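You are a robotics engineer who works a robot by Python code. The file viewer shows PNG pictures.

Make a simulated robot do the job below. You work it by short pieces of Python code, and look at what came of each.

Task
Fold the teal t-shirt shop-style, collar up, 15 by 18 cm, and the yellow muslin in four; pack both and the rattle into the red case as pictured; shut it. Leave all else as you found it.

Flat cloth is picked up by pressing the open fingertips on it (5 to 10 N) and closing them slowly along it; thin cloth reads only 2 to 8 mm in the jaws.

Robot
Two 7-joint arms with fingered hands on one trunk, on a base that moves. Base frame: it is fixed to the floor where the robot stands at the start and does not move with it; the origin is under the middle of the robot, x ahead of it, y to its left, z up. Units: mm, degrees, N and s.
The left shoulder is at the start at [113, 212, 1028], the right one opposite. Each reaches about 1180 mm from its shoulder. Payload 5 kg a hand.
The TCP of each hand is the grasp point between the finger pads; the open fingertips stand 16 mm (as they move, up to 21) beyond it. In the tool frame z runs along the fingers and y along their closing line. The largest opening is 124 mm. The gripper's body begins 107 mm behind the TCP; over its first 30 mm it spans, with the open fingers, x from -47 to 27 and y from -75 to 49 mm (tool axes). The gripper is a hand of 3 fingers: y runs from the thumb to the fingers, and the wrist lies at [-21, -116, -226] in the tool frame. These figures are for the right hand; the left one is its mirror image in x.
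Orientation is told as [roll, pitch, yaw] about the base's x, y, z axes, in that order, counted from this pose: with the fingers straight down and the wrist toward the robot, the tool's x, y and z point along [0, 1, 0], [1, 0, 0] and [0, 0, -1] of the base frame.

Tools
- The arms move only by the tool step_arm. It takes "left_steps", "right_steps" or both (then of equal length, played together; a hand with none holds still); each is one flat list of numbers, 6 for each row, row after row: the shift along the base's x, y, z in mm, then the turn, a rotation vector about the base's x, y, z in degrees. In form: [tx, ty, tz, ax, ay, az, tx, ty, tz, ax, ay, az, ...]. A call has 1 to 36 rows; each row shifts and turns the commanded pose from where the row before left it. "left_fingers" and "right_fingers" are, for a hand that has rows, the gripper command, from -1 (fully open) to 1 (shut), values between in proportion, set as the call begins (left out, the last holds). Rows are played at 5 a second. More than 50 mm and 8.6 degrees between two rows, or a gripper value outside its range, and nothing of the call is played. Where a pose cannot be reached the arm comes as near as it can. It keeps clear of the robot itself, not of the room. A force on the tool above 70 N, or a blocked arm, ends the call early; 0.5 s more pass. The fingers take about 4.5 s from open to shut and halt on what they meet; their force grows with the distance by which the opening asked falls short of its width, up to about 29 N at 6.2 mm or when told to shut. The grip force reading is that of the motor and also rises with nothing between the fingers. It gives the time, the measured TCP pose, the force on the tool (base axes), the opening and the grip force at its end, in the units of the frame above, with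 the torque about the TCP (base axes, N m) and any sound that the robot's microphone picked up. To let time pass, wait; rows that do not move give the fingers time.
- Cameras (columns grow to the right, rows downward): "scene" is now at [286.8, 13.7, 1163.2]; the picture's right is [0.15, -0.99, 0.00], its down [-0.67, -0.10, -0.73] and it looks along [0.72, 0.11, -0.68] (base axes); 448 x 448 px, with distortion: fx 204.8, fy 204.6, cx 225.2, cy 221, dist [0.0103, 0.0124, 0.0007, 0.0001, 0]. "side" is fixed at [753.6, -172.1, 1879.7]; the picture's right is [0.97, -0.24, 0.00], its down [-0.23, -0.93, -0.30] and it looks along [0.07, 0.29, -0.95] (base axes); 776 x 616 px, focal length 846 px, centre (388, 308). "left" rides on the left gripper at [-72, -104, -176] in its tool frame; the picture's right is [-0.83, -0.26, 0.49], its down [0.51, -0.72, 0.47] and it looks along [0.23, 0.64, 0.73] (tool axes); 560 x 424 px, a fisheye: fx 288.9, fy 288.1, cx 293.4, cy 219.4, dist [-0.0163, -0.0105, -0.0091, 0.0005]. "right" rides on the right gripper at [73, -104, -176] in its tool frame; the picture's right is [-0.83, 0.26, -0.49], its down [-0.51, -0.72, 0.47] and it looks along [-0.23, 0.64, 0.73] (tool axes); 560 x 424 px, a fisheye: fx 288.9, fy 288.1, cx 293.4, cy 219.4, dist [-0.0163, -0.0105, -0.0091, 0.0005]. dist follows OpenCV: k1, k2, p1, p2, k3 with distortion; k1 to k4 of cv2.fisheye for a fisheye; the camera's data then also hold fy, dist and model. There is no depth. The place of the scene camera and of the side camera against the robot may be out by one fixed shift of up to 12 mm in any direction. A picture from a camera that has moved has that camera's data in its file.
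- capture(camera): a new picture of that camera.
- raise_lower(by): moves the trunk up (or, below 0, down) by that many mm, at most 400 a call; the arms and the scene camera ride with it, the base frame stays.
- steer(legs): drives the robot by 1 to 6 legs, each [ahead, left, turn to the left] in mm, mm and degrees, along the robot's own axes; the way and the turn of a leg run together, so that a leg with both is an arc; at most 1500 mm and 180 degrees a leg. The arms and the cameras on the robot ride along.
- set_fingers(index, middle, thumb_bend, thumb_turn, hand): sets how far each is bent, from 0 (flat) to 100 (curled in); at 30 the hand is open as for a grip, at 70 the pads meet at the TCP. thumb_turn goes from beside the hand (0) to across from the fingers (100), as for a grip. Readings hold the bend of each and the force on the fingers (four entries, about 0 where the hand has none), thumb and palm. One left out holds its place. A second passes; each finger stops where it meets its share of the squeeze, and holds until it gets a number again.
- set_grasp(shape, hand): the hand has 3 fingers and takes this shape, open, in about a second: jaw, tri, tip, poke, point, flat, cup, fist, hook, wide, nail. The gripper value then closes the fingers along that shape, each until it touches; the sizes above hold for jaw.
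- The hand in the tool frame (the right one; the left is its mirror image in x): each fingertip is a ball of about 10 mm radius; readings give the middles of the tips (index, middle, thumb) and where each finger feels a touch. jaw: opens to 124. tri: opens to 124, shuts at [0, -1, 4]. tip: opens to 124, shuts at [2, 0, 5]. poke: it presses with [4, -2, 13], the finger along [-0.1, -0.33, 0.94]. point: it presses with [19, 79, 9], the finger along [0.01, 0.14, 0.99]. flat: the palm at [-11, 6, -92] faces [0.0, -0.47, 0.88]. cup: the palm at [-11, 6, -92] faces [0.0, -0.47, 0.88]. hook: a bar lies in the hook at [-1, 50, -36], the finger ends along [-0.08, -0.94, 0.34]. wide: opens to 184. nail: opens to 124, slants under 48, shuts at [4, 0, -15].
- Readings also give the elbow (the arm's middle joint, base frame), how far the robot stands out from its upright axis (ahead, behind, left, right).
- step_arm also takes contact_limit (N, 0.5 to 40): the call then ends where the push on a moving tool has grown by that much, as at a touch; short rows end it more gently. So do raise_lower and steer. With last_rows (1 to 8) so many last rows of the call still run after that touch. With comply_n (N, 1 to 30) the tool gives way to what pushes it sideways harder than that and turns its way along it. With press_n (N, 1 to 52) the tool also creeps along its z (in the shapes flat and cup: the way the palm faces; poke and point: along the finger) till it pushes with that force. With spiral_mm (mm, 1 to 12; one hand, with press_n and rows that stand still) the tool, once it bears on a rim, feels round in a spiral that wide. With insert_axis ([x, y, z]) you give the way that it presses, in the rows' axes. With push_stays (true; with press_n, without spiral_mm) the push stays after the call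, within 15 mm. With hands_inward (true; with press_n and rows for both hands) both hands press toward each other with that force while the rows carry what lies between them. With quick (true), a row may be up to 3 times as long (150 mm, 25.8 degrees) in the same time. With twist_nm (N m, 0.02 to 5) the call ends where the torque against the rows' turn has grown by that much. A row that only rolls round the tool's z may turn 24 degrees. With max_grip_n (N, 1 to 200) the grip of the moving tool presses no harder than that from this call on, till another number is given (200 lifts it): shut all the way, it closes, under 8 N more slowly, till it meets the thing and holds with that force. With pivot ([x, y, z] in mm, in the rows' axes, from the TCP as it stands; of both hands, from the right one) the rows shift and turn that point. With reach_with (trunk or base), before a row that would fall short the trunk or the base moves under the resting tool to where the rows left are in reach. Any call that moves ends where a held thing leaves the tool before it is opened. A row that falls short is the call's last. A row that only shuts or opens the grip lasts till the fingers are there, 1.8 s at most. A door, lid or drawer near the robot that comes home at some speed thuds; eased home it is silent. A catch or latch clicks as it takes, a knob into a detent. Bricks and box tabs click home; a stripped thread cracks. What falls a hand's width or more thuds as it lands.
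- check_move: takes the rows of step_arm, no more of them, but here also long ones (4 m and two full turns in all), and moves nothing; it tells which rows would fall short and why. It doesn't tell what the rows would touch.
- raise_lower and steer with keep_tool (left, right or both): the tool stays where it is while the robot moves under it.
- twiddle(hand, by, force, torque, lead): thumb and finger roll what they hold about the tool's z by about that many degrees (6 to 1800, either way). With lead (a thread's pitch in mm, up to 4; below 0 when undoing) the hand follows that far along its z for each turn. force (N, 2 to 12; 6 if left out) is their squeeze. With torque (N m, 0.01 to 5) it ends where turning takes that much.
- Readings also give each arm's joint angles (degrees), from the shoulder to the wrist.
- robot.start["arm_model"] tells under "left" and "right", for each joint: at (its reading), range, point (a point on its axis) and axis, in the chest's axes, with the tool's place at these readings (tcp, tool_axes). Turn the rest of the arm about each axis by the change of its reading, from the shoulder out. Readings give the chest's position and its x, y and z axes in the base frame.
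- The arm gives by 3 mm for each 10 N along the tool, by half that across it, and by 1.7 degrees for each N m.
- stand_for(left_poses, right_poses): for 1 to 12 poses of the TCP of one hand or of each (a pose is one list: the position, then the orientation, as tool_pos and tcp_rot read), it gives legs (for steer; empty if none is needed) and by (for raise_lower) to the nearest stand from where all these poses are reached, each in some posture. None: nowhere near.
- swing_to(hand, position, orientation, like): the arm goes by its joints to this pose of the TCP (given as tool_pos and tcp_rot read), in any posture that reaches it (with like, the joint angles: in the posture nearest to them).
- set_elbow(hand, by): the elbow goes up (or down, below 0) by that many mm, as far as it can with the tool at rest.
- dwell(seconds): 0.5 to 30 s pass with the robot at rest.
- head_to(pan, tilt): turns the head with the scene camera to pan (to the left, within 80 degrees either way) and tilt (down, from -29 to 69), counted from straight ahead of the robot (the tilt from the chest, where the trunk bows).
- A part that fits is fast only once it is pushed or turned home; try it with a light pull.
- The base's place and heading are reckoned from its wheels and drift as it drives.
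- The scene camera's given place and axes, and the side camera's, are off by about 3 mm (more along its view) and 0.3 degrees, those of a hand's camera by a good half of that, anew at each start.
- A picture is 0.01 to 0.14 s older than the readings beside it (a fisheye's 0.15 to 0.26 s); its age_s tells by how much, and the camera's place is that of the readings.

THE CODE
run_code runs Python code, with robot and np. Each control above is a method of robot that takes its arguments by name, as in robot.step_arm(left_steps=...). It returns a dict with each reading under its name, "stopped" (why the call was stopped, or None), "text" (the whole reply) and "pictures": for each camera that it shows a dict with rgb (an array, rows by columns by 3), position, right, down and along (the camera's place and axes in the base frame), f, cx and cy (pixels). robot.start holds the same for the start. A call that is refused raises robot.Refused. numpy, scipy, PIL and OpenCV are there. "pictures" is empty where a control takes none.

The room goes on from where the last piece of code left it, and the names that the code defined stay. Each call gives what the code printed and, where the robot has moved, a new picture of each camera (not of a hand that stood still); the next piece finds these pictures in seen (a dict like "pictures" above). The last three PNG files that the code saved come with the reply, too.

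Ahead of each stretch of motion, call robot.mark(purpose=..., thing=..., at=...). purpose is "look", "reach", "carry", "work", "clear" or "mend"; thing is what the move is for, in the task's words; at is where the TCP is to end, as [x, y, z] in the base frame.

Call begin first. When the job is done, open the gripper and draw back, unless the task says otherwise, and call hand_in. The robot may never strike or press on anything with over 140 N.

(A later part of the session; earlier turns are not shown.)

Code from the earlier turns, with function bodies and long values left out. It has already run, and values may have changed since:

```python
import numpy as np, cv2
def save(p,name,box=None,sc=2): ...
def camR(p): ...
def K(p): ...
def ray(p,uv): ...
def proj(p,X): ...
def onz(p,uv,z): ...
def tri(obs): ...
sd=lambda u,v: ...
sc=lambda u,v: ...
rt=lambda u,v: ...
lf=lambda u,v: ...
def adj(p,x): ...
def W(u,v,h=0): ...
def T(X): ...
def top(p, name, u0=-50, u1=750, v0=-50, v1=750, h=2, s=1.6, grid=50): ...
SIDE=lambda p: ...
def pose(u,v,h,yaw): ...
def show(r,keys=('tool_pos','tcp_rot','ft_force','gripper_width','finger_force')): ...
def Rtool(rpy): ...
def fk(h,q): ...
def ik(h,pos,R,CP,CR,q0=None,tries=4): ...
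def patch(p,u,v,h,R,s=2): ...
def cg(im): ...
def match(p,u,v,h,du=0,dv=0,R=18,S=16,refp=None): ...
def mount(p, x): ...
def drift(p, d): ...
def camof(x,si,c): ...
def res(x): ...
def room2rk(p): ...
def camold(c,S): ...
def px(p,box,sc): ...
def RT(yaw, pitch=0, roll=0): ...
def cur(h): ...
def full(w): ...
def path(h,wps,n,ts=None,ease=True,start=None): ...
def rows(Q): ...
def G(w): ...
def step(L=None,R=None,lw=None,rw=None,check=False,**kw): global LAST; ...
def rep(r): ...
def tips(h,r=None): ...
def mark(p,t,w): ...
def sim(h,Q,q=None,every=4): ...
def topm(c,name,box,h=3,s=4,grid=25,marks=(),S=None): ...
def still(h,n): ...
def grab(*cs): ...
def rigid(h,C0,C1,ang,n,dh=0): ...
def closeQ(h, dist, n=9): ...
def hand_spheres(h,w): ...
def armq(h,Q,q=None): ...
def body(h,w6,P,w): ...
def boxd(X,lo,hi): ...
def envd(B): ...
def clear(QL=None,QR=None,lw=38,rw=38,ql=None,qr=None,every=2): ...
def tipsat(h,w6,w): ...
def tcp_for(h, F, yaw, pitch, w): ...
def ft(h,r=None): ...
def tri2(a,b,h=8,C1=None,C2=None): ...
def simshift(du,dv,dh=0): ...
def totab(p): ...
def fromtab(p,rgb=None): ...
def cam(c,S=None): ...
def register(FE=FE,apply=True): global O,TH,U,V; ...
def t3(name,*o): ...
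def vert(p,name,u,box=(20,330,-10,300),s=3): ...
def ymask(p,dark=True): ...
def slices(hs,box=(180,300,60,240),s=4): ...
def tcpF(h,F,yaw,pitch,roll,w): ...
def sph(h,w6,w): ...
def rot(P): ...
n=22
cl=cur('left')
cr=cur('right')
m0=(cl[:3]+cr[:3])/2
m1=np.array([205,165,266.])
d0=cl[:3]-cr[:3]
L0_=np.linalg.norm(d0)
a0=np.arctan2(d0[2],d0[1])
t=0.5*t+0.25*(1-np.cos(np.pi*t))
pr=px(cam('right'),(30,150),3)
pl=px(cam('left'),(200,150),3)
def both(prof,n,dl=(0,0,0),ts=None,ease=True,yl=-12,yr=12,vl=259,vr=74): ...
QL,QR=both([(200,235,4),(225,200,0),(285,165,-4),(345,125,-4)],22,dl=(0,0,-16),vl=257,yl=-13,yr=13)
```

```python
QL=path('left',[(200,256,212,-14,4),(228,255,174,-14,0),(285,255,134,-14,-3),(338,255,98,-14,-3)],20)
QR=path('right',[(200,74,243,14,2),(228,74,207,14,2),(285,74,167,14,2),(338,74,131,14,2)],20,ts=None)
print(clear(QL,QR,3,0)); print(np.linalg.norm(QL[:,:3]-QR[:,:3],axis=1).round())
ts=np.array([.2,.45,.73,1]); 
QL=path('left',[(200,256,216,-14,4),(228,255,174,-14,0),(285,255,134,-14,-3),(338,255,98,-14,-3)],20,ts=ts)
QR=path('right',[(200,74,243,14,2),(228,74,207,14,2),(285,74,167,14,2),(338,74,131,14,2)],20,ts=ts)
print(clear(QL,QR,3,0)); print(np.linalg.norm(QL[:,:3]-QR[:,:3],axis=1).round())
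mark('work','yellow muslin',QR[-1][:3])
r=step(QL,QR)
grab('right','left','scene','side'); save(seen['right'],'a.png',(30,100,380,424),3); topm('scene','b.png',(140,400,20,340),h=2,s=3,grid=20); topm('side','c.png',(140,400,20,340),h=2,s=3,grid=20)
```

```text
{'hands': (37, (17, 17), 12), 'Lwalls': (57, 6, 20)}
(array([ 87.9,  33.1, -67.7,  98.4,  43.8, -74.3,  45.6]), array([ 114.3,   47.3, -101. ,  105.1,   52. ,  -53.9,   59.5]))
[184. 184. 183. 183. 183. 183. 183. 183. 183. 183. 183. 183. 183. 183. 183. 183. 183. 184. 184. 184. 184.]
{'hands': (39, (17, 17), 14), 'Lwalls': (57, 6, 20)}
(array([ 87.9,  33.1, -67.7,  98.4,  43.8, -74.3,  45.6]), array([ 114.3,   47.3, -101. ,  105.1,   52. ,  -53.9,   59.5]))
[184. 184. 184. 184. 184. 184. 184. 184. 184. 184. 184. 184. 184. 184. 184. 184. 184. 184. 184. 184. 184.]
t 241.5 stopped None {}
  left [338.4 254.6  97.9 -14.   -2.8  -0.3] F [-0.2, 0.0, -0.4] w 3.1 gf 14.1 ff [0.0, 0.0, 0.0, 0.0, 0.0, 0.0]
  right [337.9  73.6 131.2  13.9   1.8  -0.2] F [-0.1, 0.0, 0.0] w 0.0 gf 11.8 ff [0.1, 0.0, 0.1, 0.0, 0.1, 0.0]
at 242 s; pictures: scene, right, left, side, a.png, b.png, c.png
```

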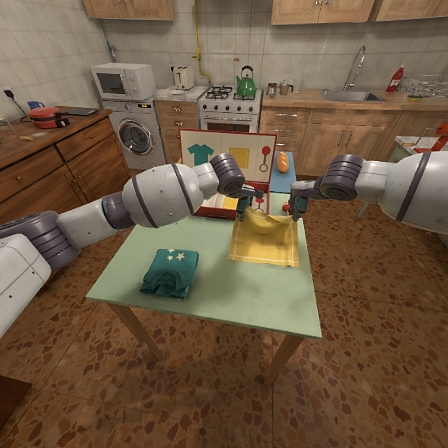

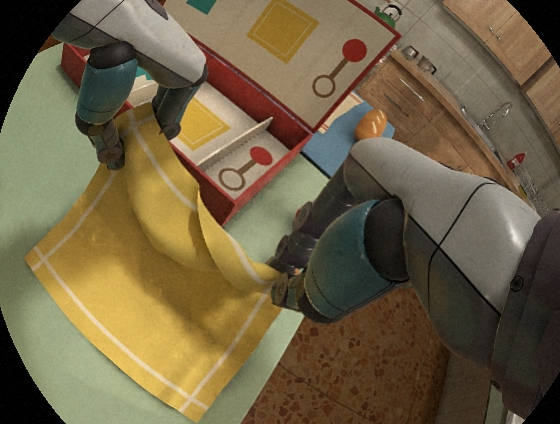

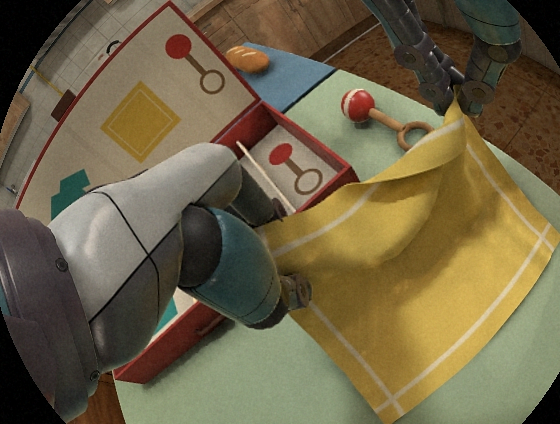

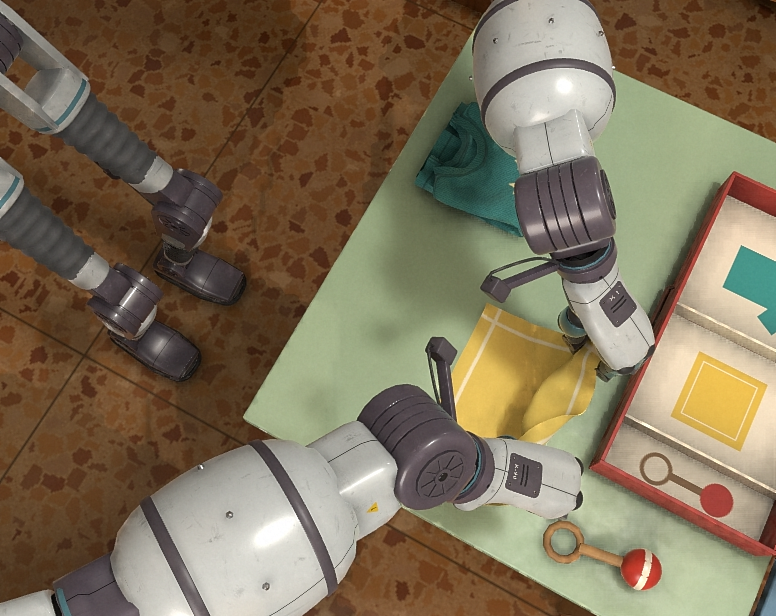

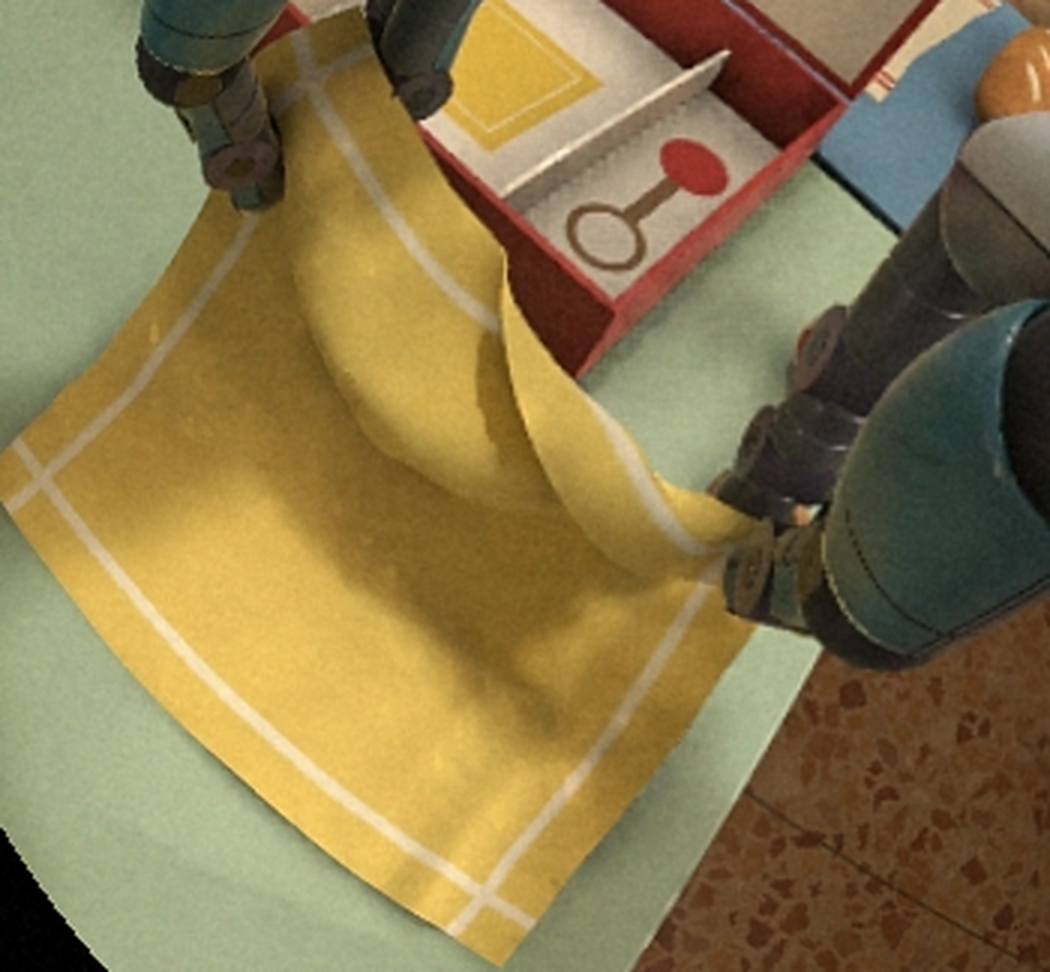

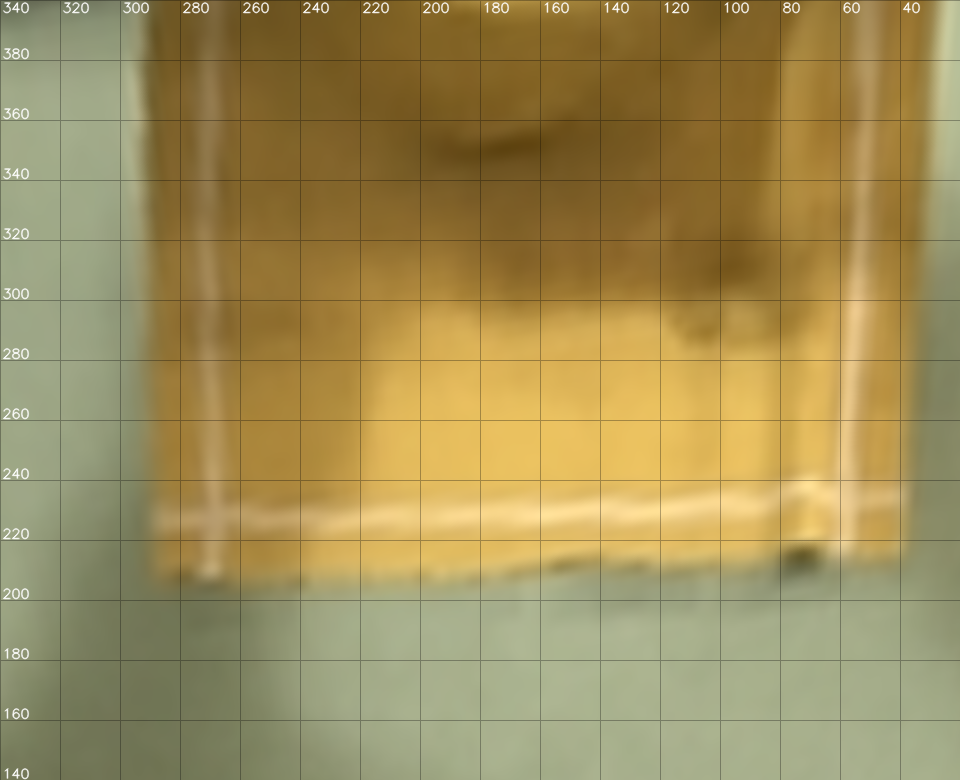

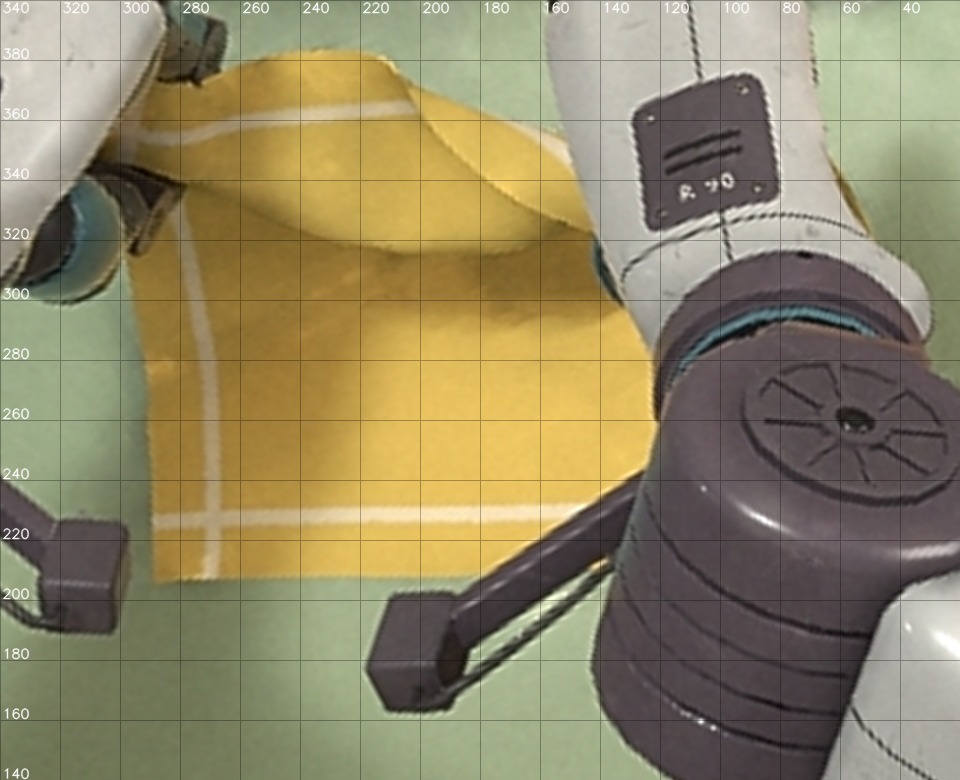

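```python
ts=np.array([.22,.5,.77,1])
QL=path('left',[(341,257,88,-12,2),(316,257,78,-12,14),(286,257,60,-12,30),(265,257,42,-12,42)],22,ts=ts)
QR=path('right',[(343,62,120,10,2),(308,60,106,8,4),(266,59,74,8,5),(241,58,38,8,5)],22,ts=ts)
print(np.linalg.norm(QL[:,:3]-QR[:,:3],axis=1).round()); step(QL,QR,check=True); print(clear(QL,QR,3,0)); print(armq('left',QL[::3])[-1][1].round()[3:])
```

```text
[184. 186. 189. 192. 194. 196. 198. 198. 198. 199. 199. 199. 199. 199. 199. 199. 200. 200. 200. 200. 200. 200. 200.]
left_steps 22 7.7 3.5
right_steps 22 11.8 0.7
every row is in reach
{'hands': (39, (17, 17), 0), 'Lwalls': (50, 6, 6)}
(array([ 58.8,  41.9, -66. , 116.6, -29.3, -53.3,  80.4]), array([ 104.1,   53. , -103.1,  118.1,   29.1,  -59. ,   79.5]))
[[-173.  714.  152.]
 [ -88.  597.  131.]
 [  42.  327.  139.]
 [  94.  316.  128.]]
at 245 s; pictures: scene, side
```

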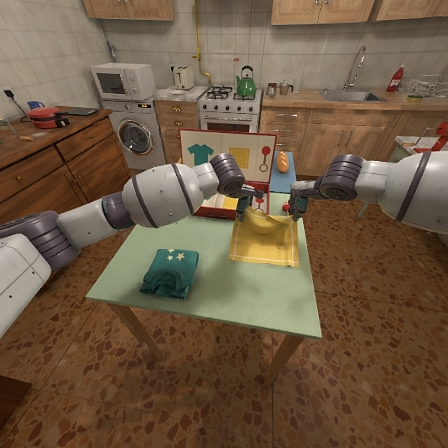

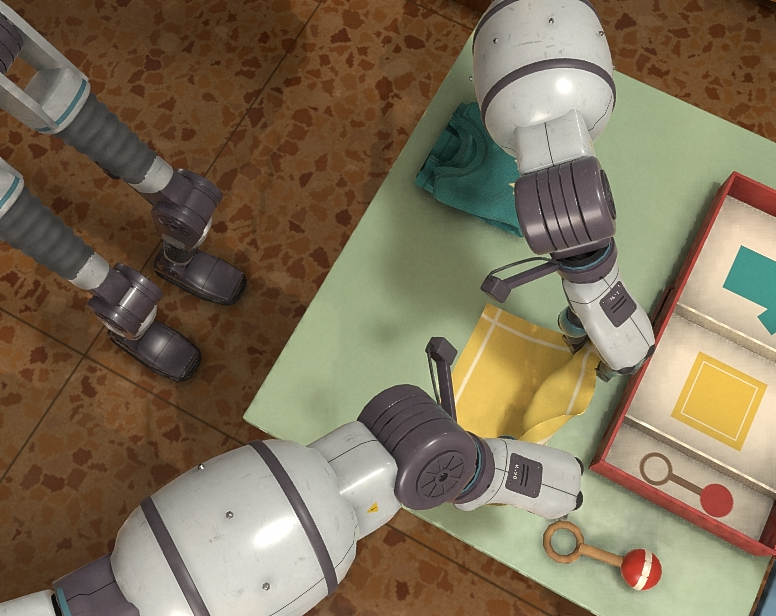

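```python
mark('work','yellow muslin',QR[-1][:3])
r=step(QL,QR)
grab('right','left','scene','side'); save(seen['right'],'a.png',(30,60,380,380),3); save(seen['left'],'b.png',(220,120,560,400),3); topm('side','c.png',(160,380,20,320),h=4,s=3.5,grid=20)
```

```text
t 250.3 stopped None {}
  left [265.8 257.6  42.5 -12.1  41.8   0.3] F [-0.1, -0.4, -0.5] w 3.1 gf 14.5 ff [0.0, 0.0, 0.1, 0.1, 0.0, 0.1]
  right [241.6  58.2  38.    8.1   4.9   0.4] F [0.1, -0.2, -0.1] w 0.0 gf 12.3 ff [0.0, 0.0, 0.1, 0.0, 0.0, 0.1]
at 251 s; pictures: scene, right, left, side, a.png, b.png, c.png
```

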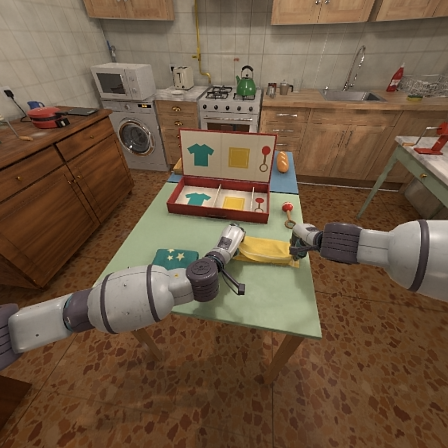

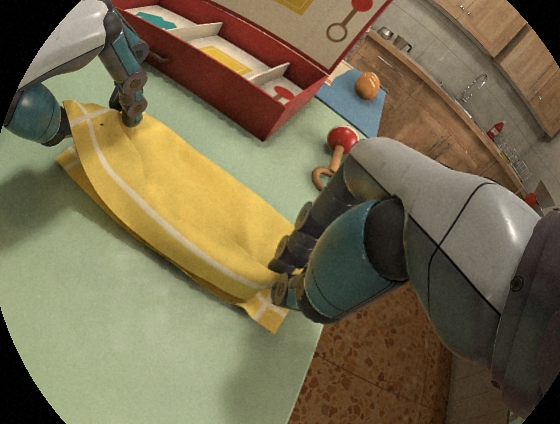

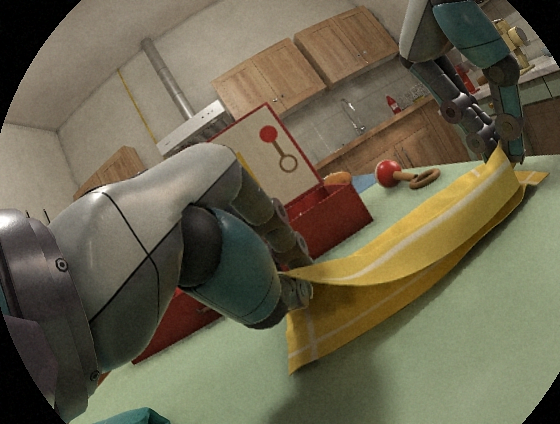

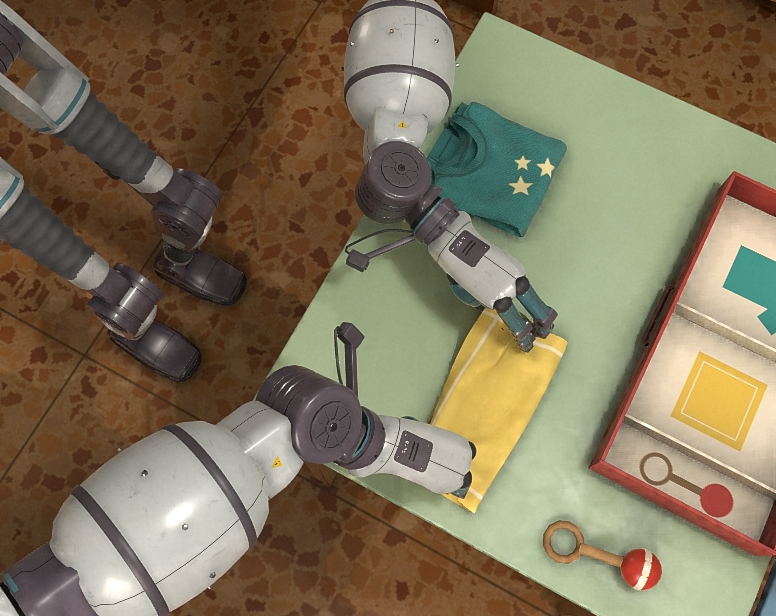

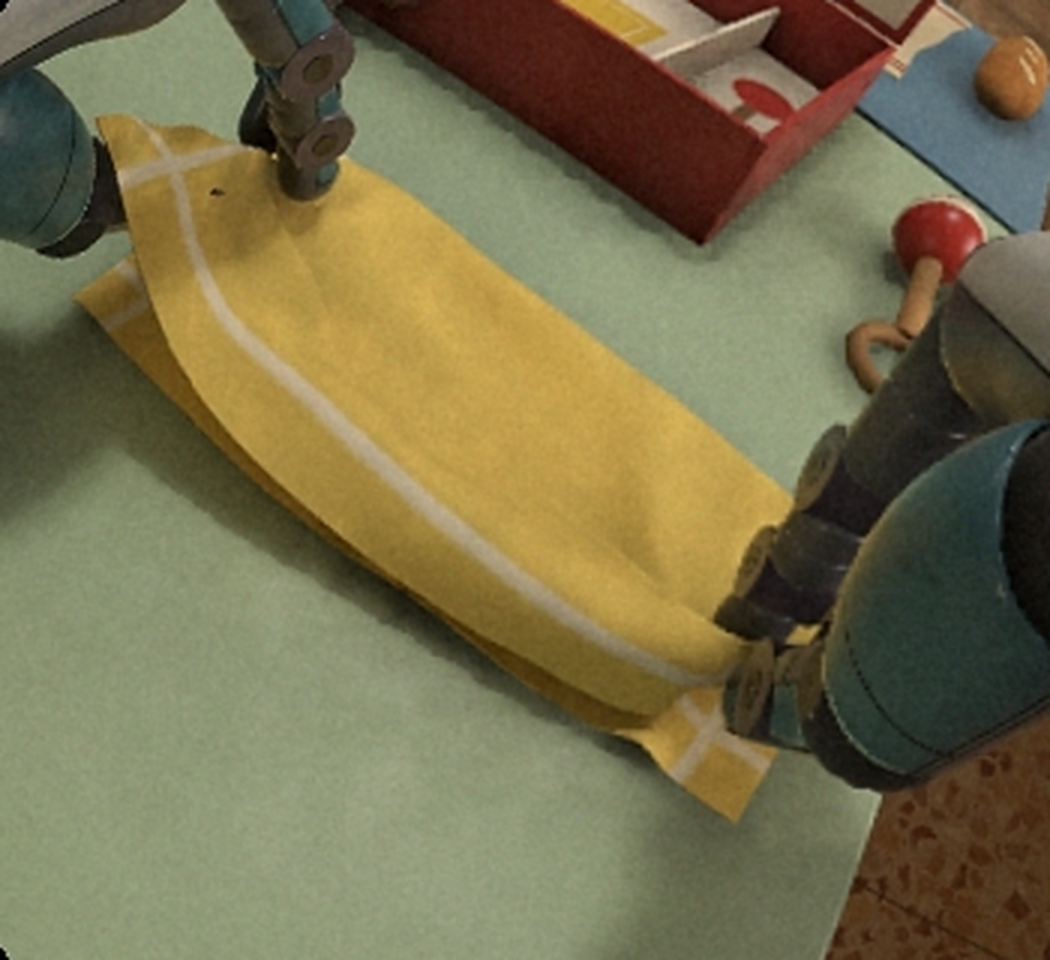

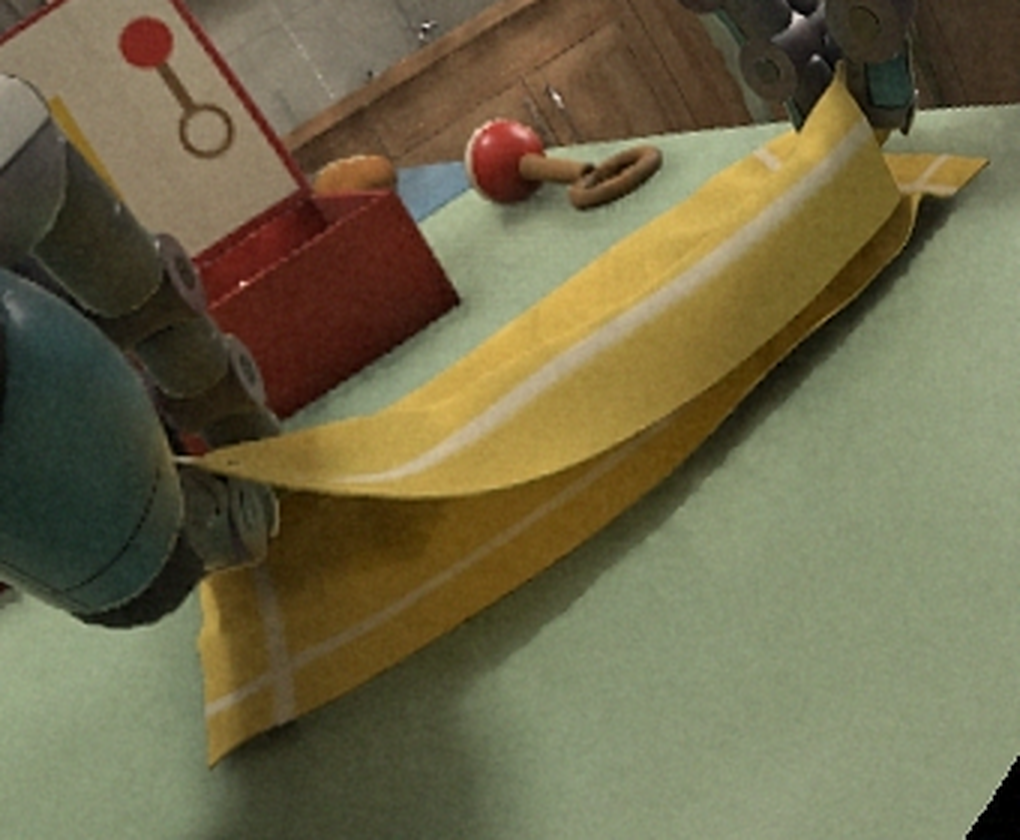

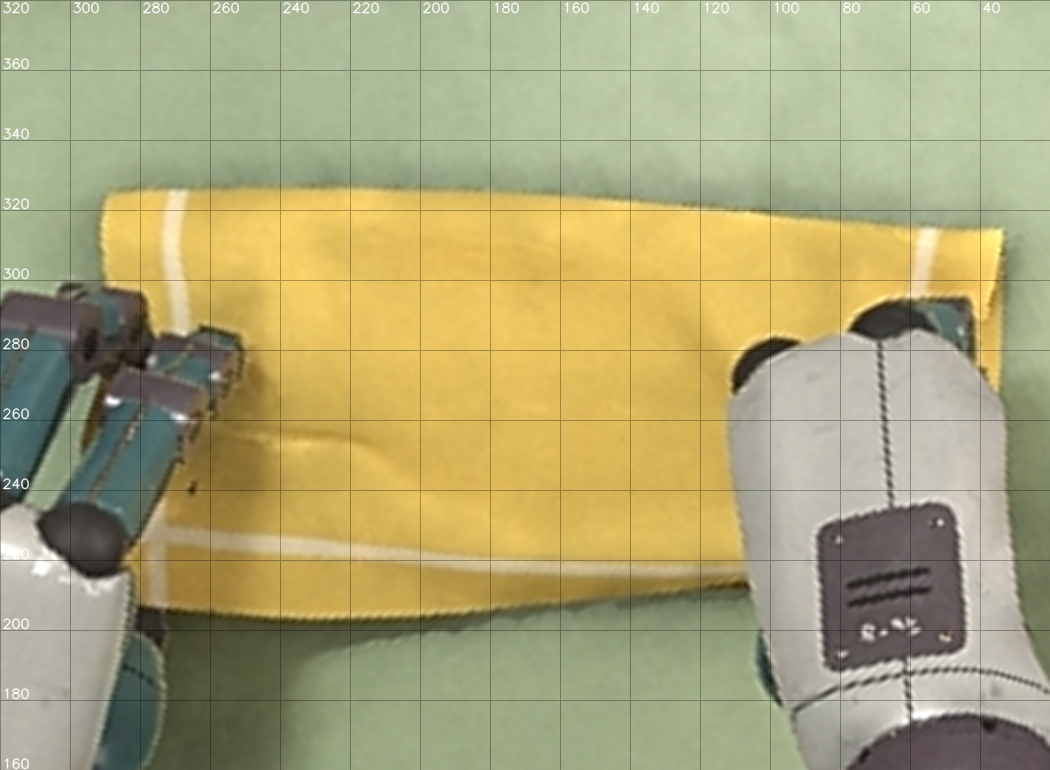

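```python
topm('right','a.png',(160,380,20,320),h=2,s=3.5,grid=20)
pr=px(cam('right'),(30,60),3); pl=px(cam('left'),(220,120),3)
t3('A',pr(738,822),pl(988,158)); t3('D',pr(75,298),pl(212,766)); t3('C',pr(97,117),pl(170,458)); t3('lip edge',pr(650,722),pl(902,195)); t3('stripe at pinch',pr(715,680),pl(862,127))
save(seen['left'],'b.png',(455,115,560,215),10); save(seen['scene'],'c.png',(220,225,320,280),10)
```

```text
A [212.  39.   3.] [array([-0.1, -1.7]), array([ 1.4, -0.1])]
D [209. 288.   3.] [array([-0.2, -0.7]), array([1.2, 0.3])]
C [205. 261.  75.] [array([ 2. , 11.7]), array([-15.9,  -6.1])]
lip edge [219.  75.  11.] [array([-0.2, -2. ]), array([ 1.8, -0.1])]
stripe at pinch [231.  69.  28.] [array([-0.3, -2.6]), array([ 2.2, -0.1])]
at 251 s; pictures: a.png, b.png, c.png
```

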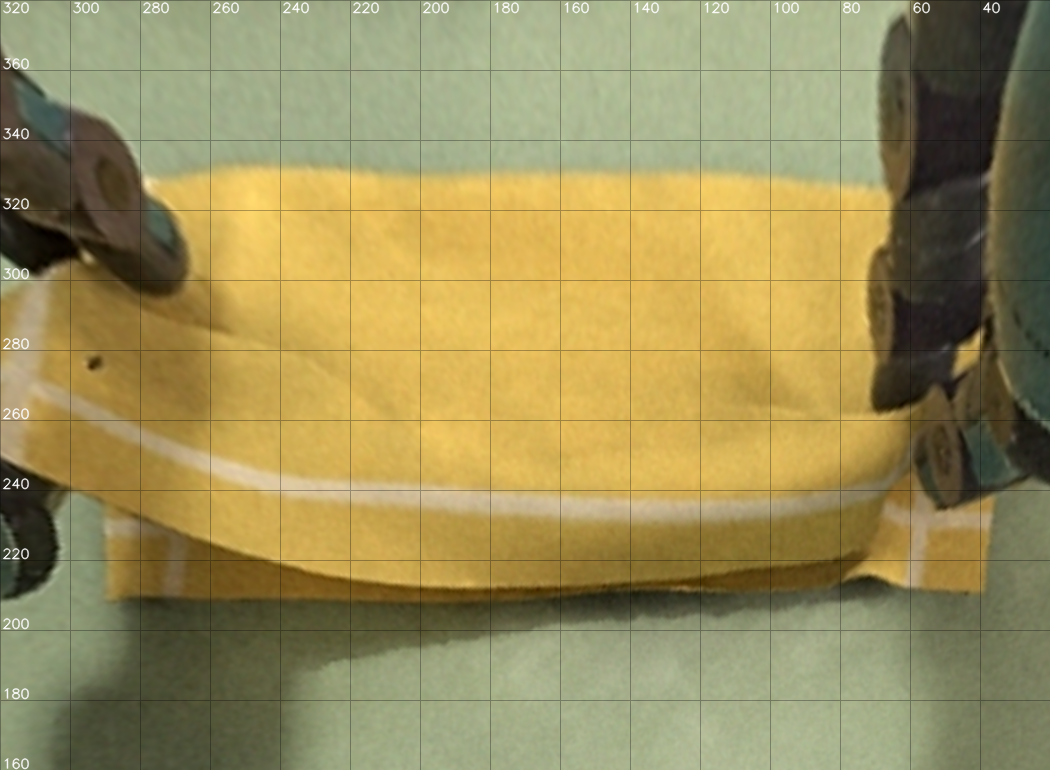

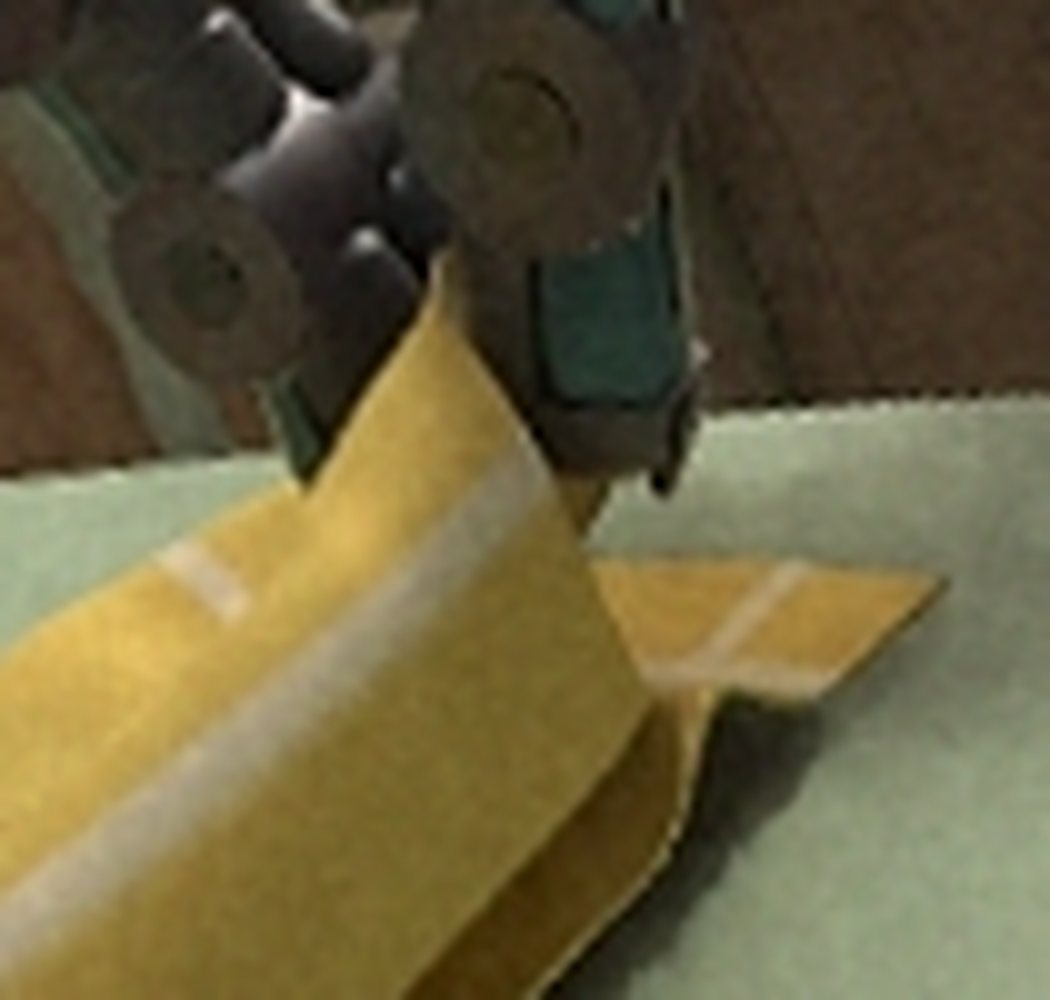

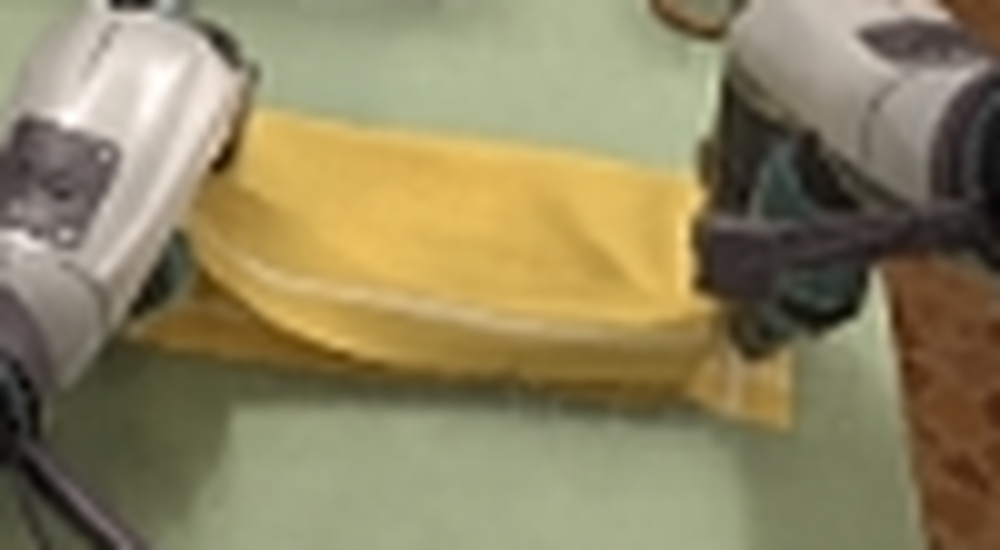

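```python
ts=np.array([.25,.5,.75,1])
QR=path('right',[(280,59,72,8,4),(316,60,76,8,2),(296,59,64,8,4),(265,57,40,8,5)],16,ts=ts)
QL=path('left',[(282,257,54,-12,38),(294,257,58,-12,36),(283,257,52,-12,39),(270,258,42,-12,42)],16,ts=ts)
print(np.linalg.norm(QL[:,:3]-QR[:,:3],axis=1).round()); clear(QL,QR,3,0)
r=step(QL,QR)
grab('right','left','scene','side'); topm('right','a.png',(160,380,20,320),h=2,s=3.5,grid=20); save(seen['left'],'b.png',(220,120,560,400),3); topm('side','c.png',(160,380,20,320),h=4,s=3.5,grid=20)
```

```text
[201. 200. 200. 199. 199. 199. 199. 199. 199. 199. 199. 199. 199. 199. 200. 200. 201.]
{'hands': (107, (17, 17), 0)}
t 255.0 stopped None {}
  left [269.8 257.6  41.8 -11.9  41.9   0. ] F [0.2, -0.6, -0.5] w 3.1 gf 13.8 ff [0.0, 0.0, 0.0, 0.0, 0.0, 0.1]
  right [264.8  56.4  40.3   8.2   5.   -0.1] F [0.2, -0.3, -0.4] w 0.0 gf 12.1 ff [0.0, 0.0, 0.0, 0.0, 0.1, 0.0]
at 256 s; pictures: scene, right, left, side, a.png, b.png, c.png
```

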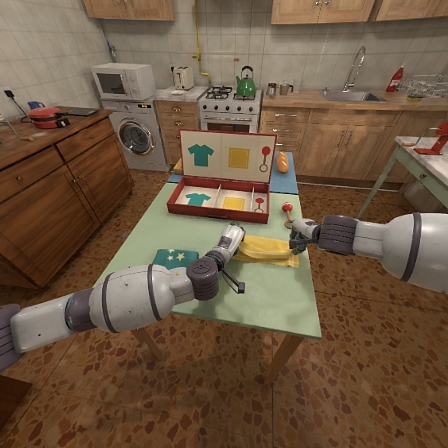

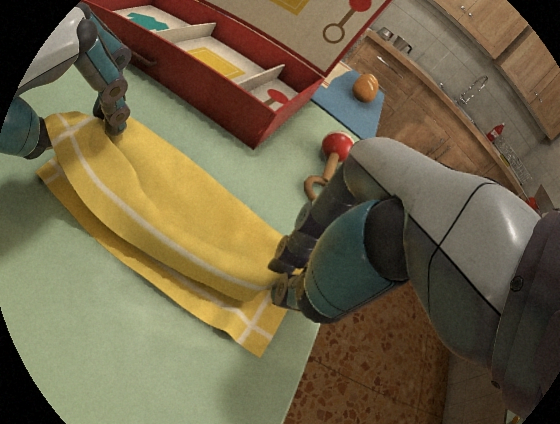

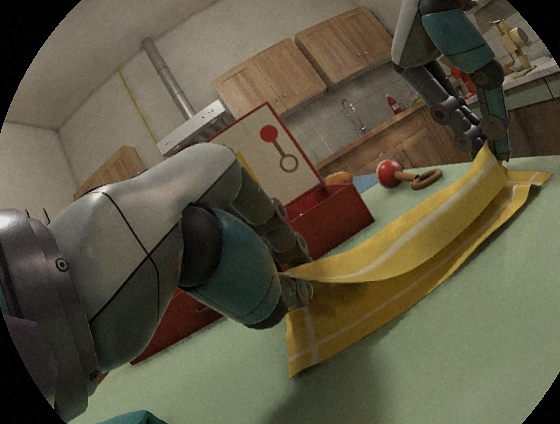

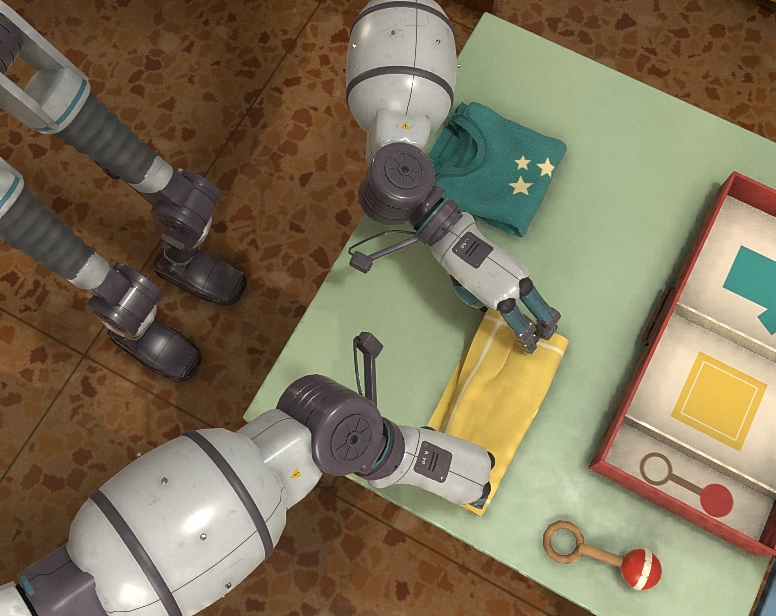

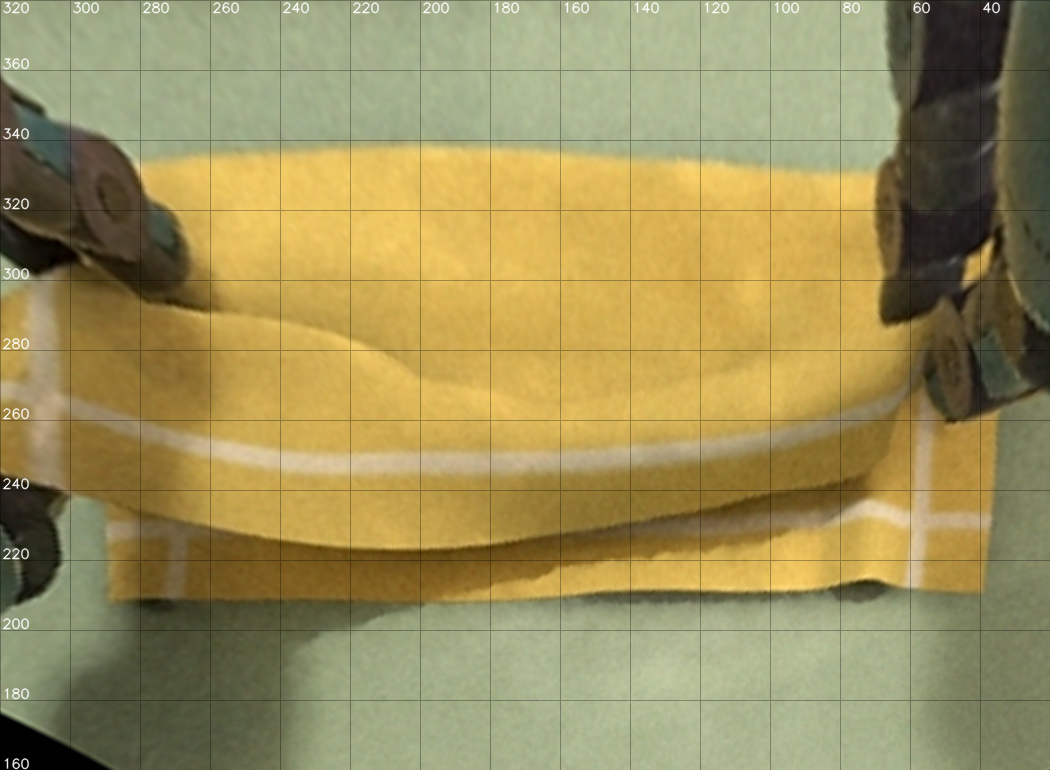

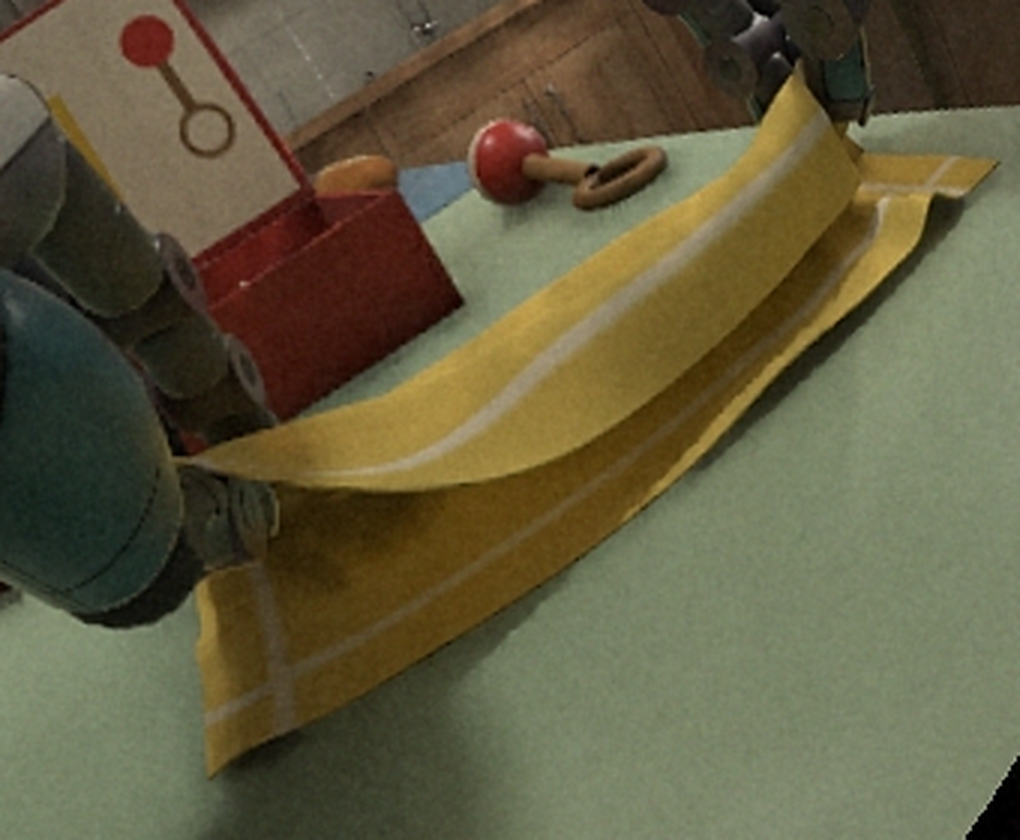

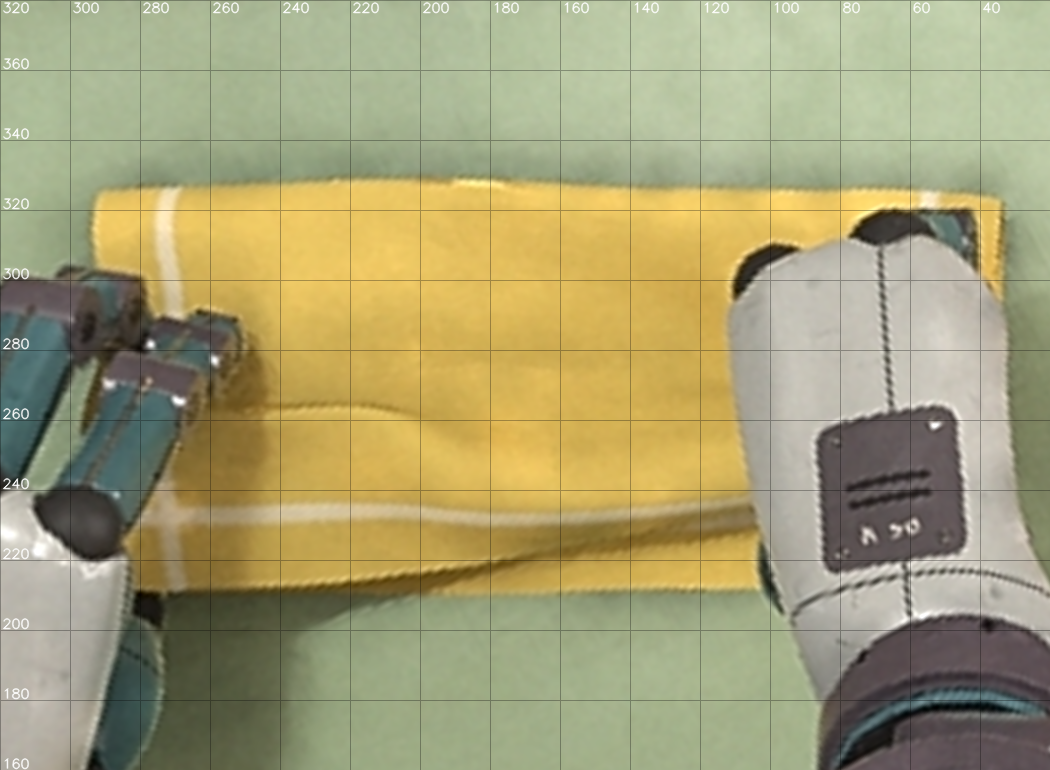

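```python
mark('clear','yellow muslin',(250,40,95))
QL=np.vstack([still('left',3),path('left',[(232,260,48,-12,42),(185,275,85,-14,34)],10)[1:]])
QR=np.vstack([still('right',3),path('right',[(262,55,60,12,5),(255,40,95,30,3)],10)[1:]])
clear(QL,QR,28,28)
r=step(QL,QR,lw=28,rw=30)
grab('right','left','scene','side'); topm('right','a.png',(160,380,20,320),h=2,s=3.5,grid=20); save(seen['left'],'b.png',(220,120,560,400),3); topm('scene','c.png',(160,380,20,320),h=4,s=3.5,grid=20)
```

```text
{'hands': (116, (17, 17), 0)}
t 260.0 stopped None {}
  left [184.6 273.9  84.1 -13.7  34.3  -0.3] F [0.6, 0.0, -0.8] w 28.4 gf 0.0 ff [0.0, 0.0, 0.1, 0.0, 0.0, 0.1]
  right [255.3  40.7  94.9  29.7   3.2   0. ] F [-0.1, -0.1, -0.5] w 29.1 gf 0.1 ff [0.1, 0.1, 0.1, 0.1, 0.0, 0.0]
at 260 s; pictures: scene, right, left, side, a.png, b.png, c.png
```

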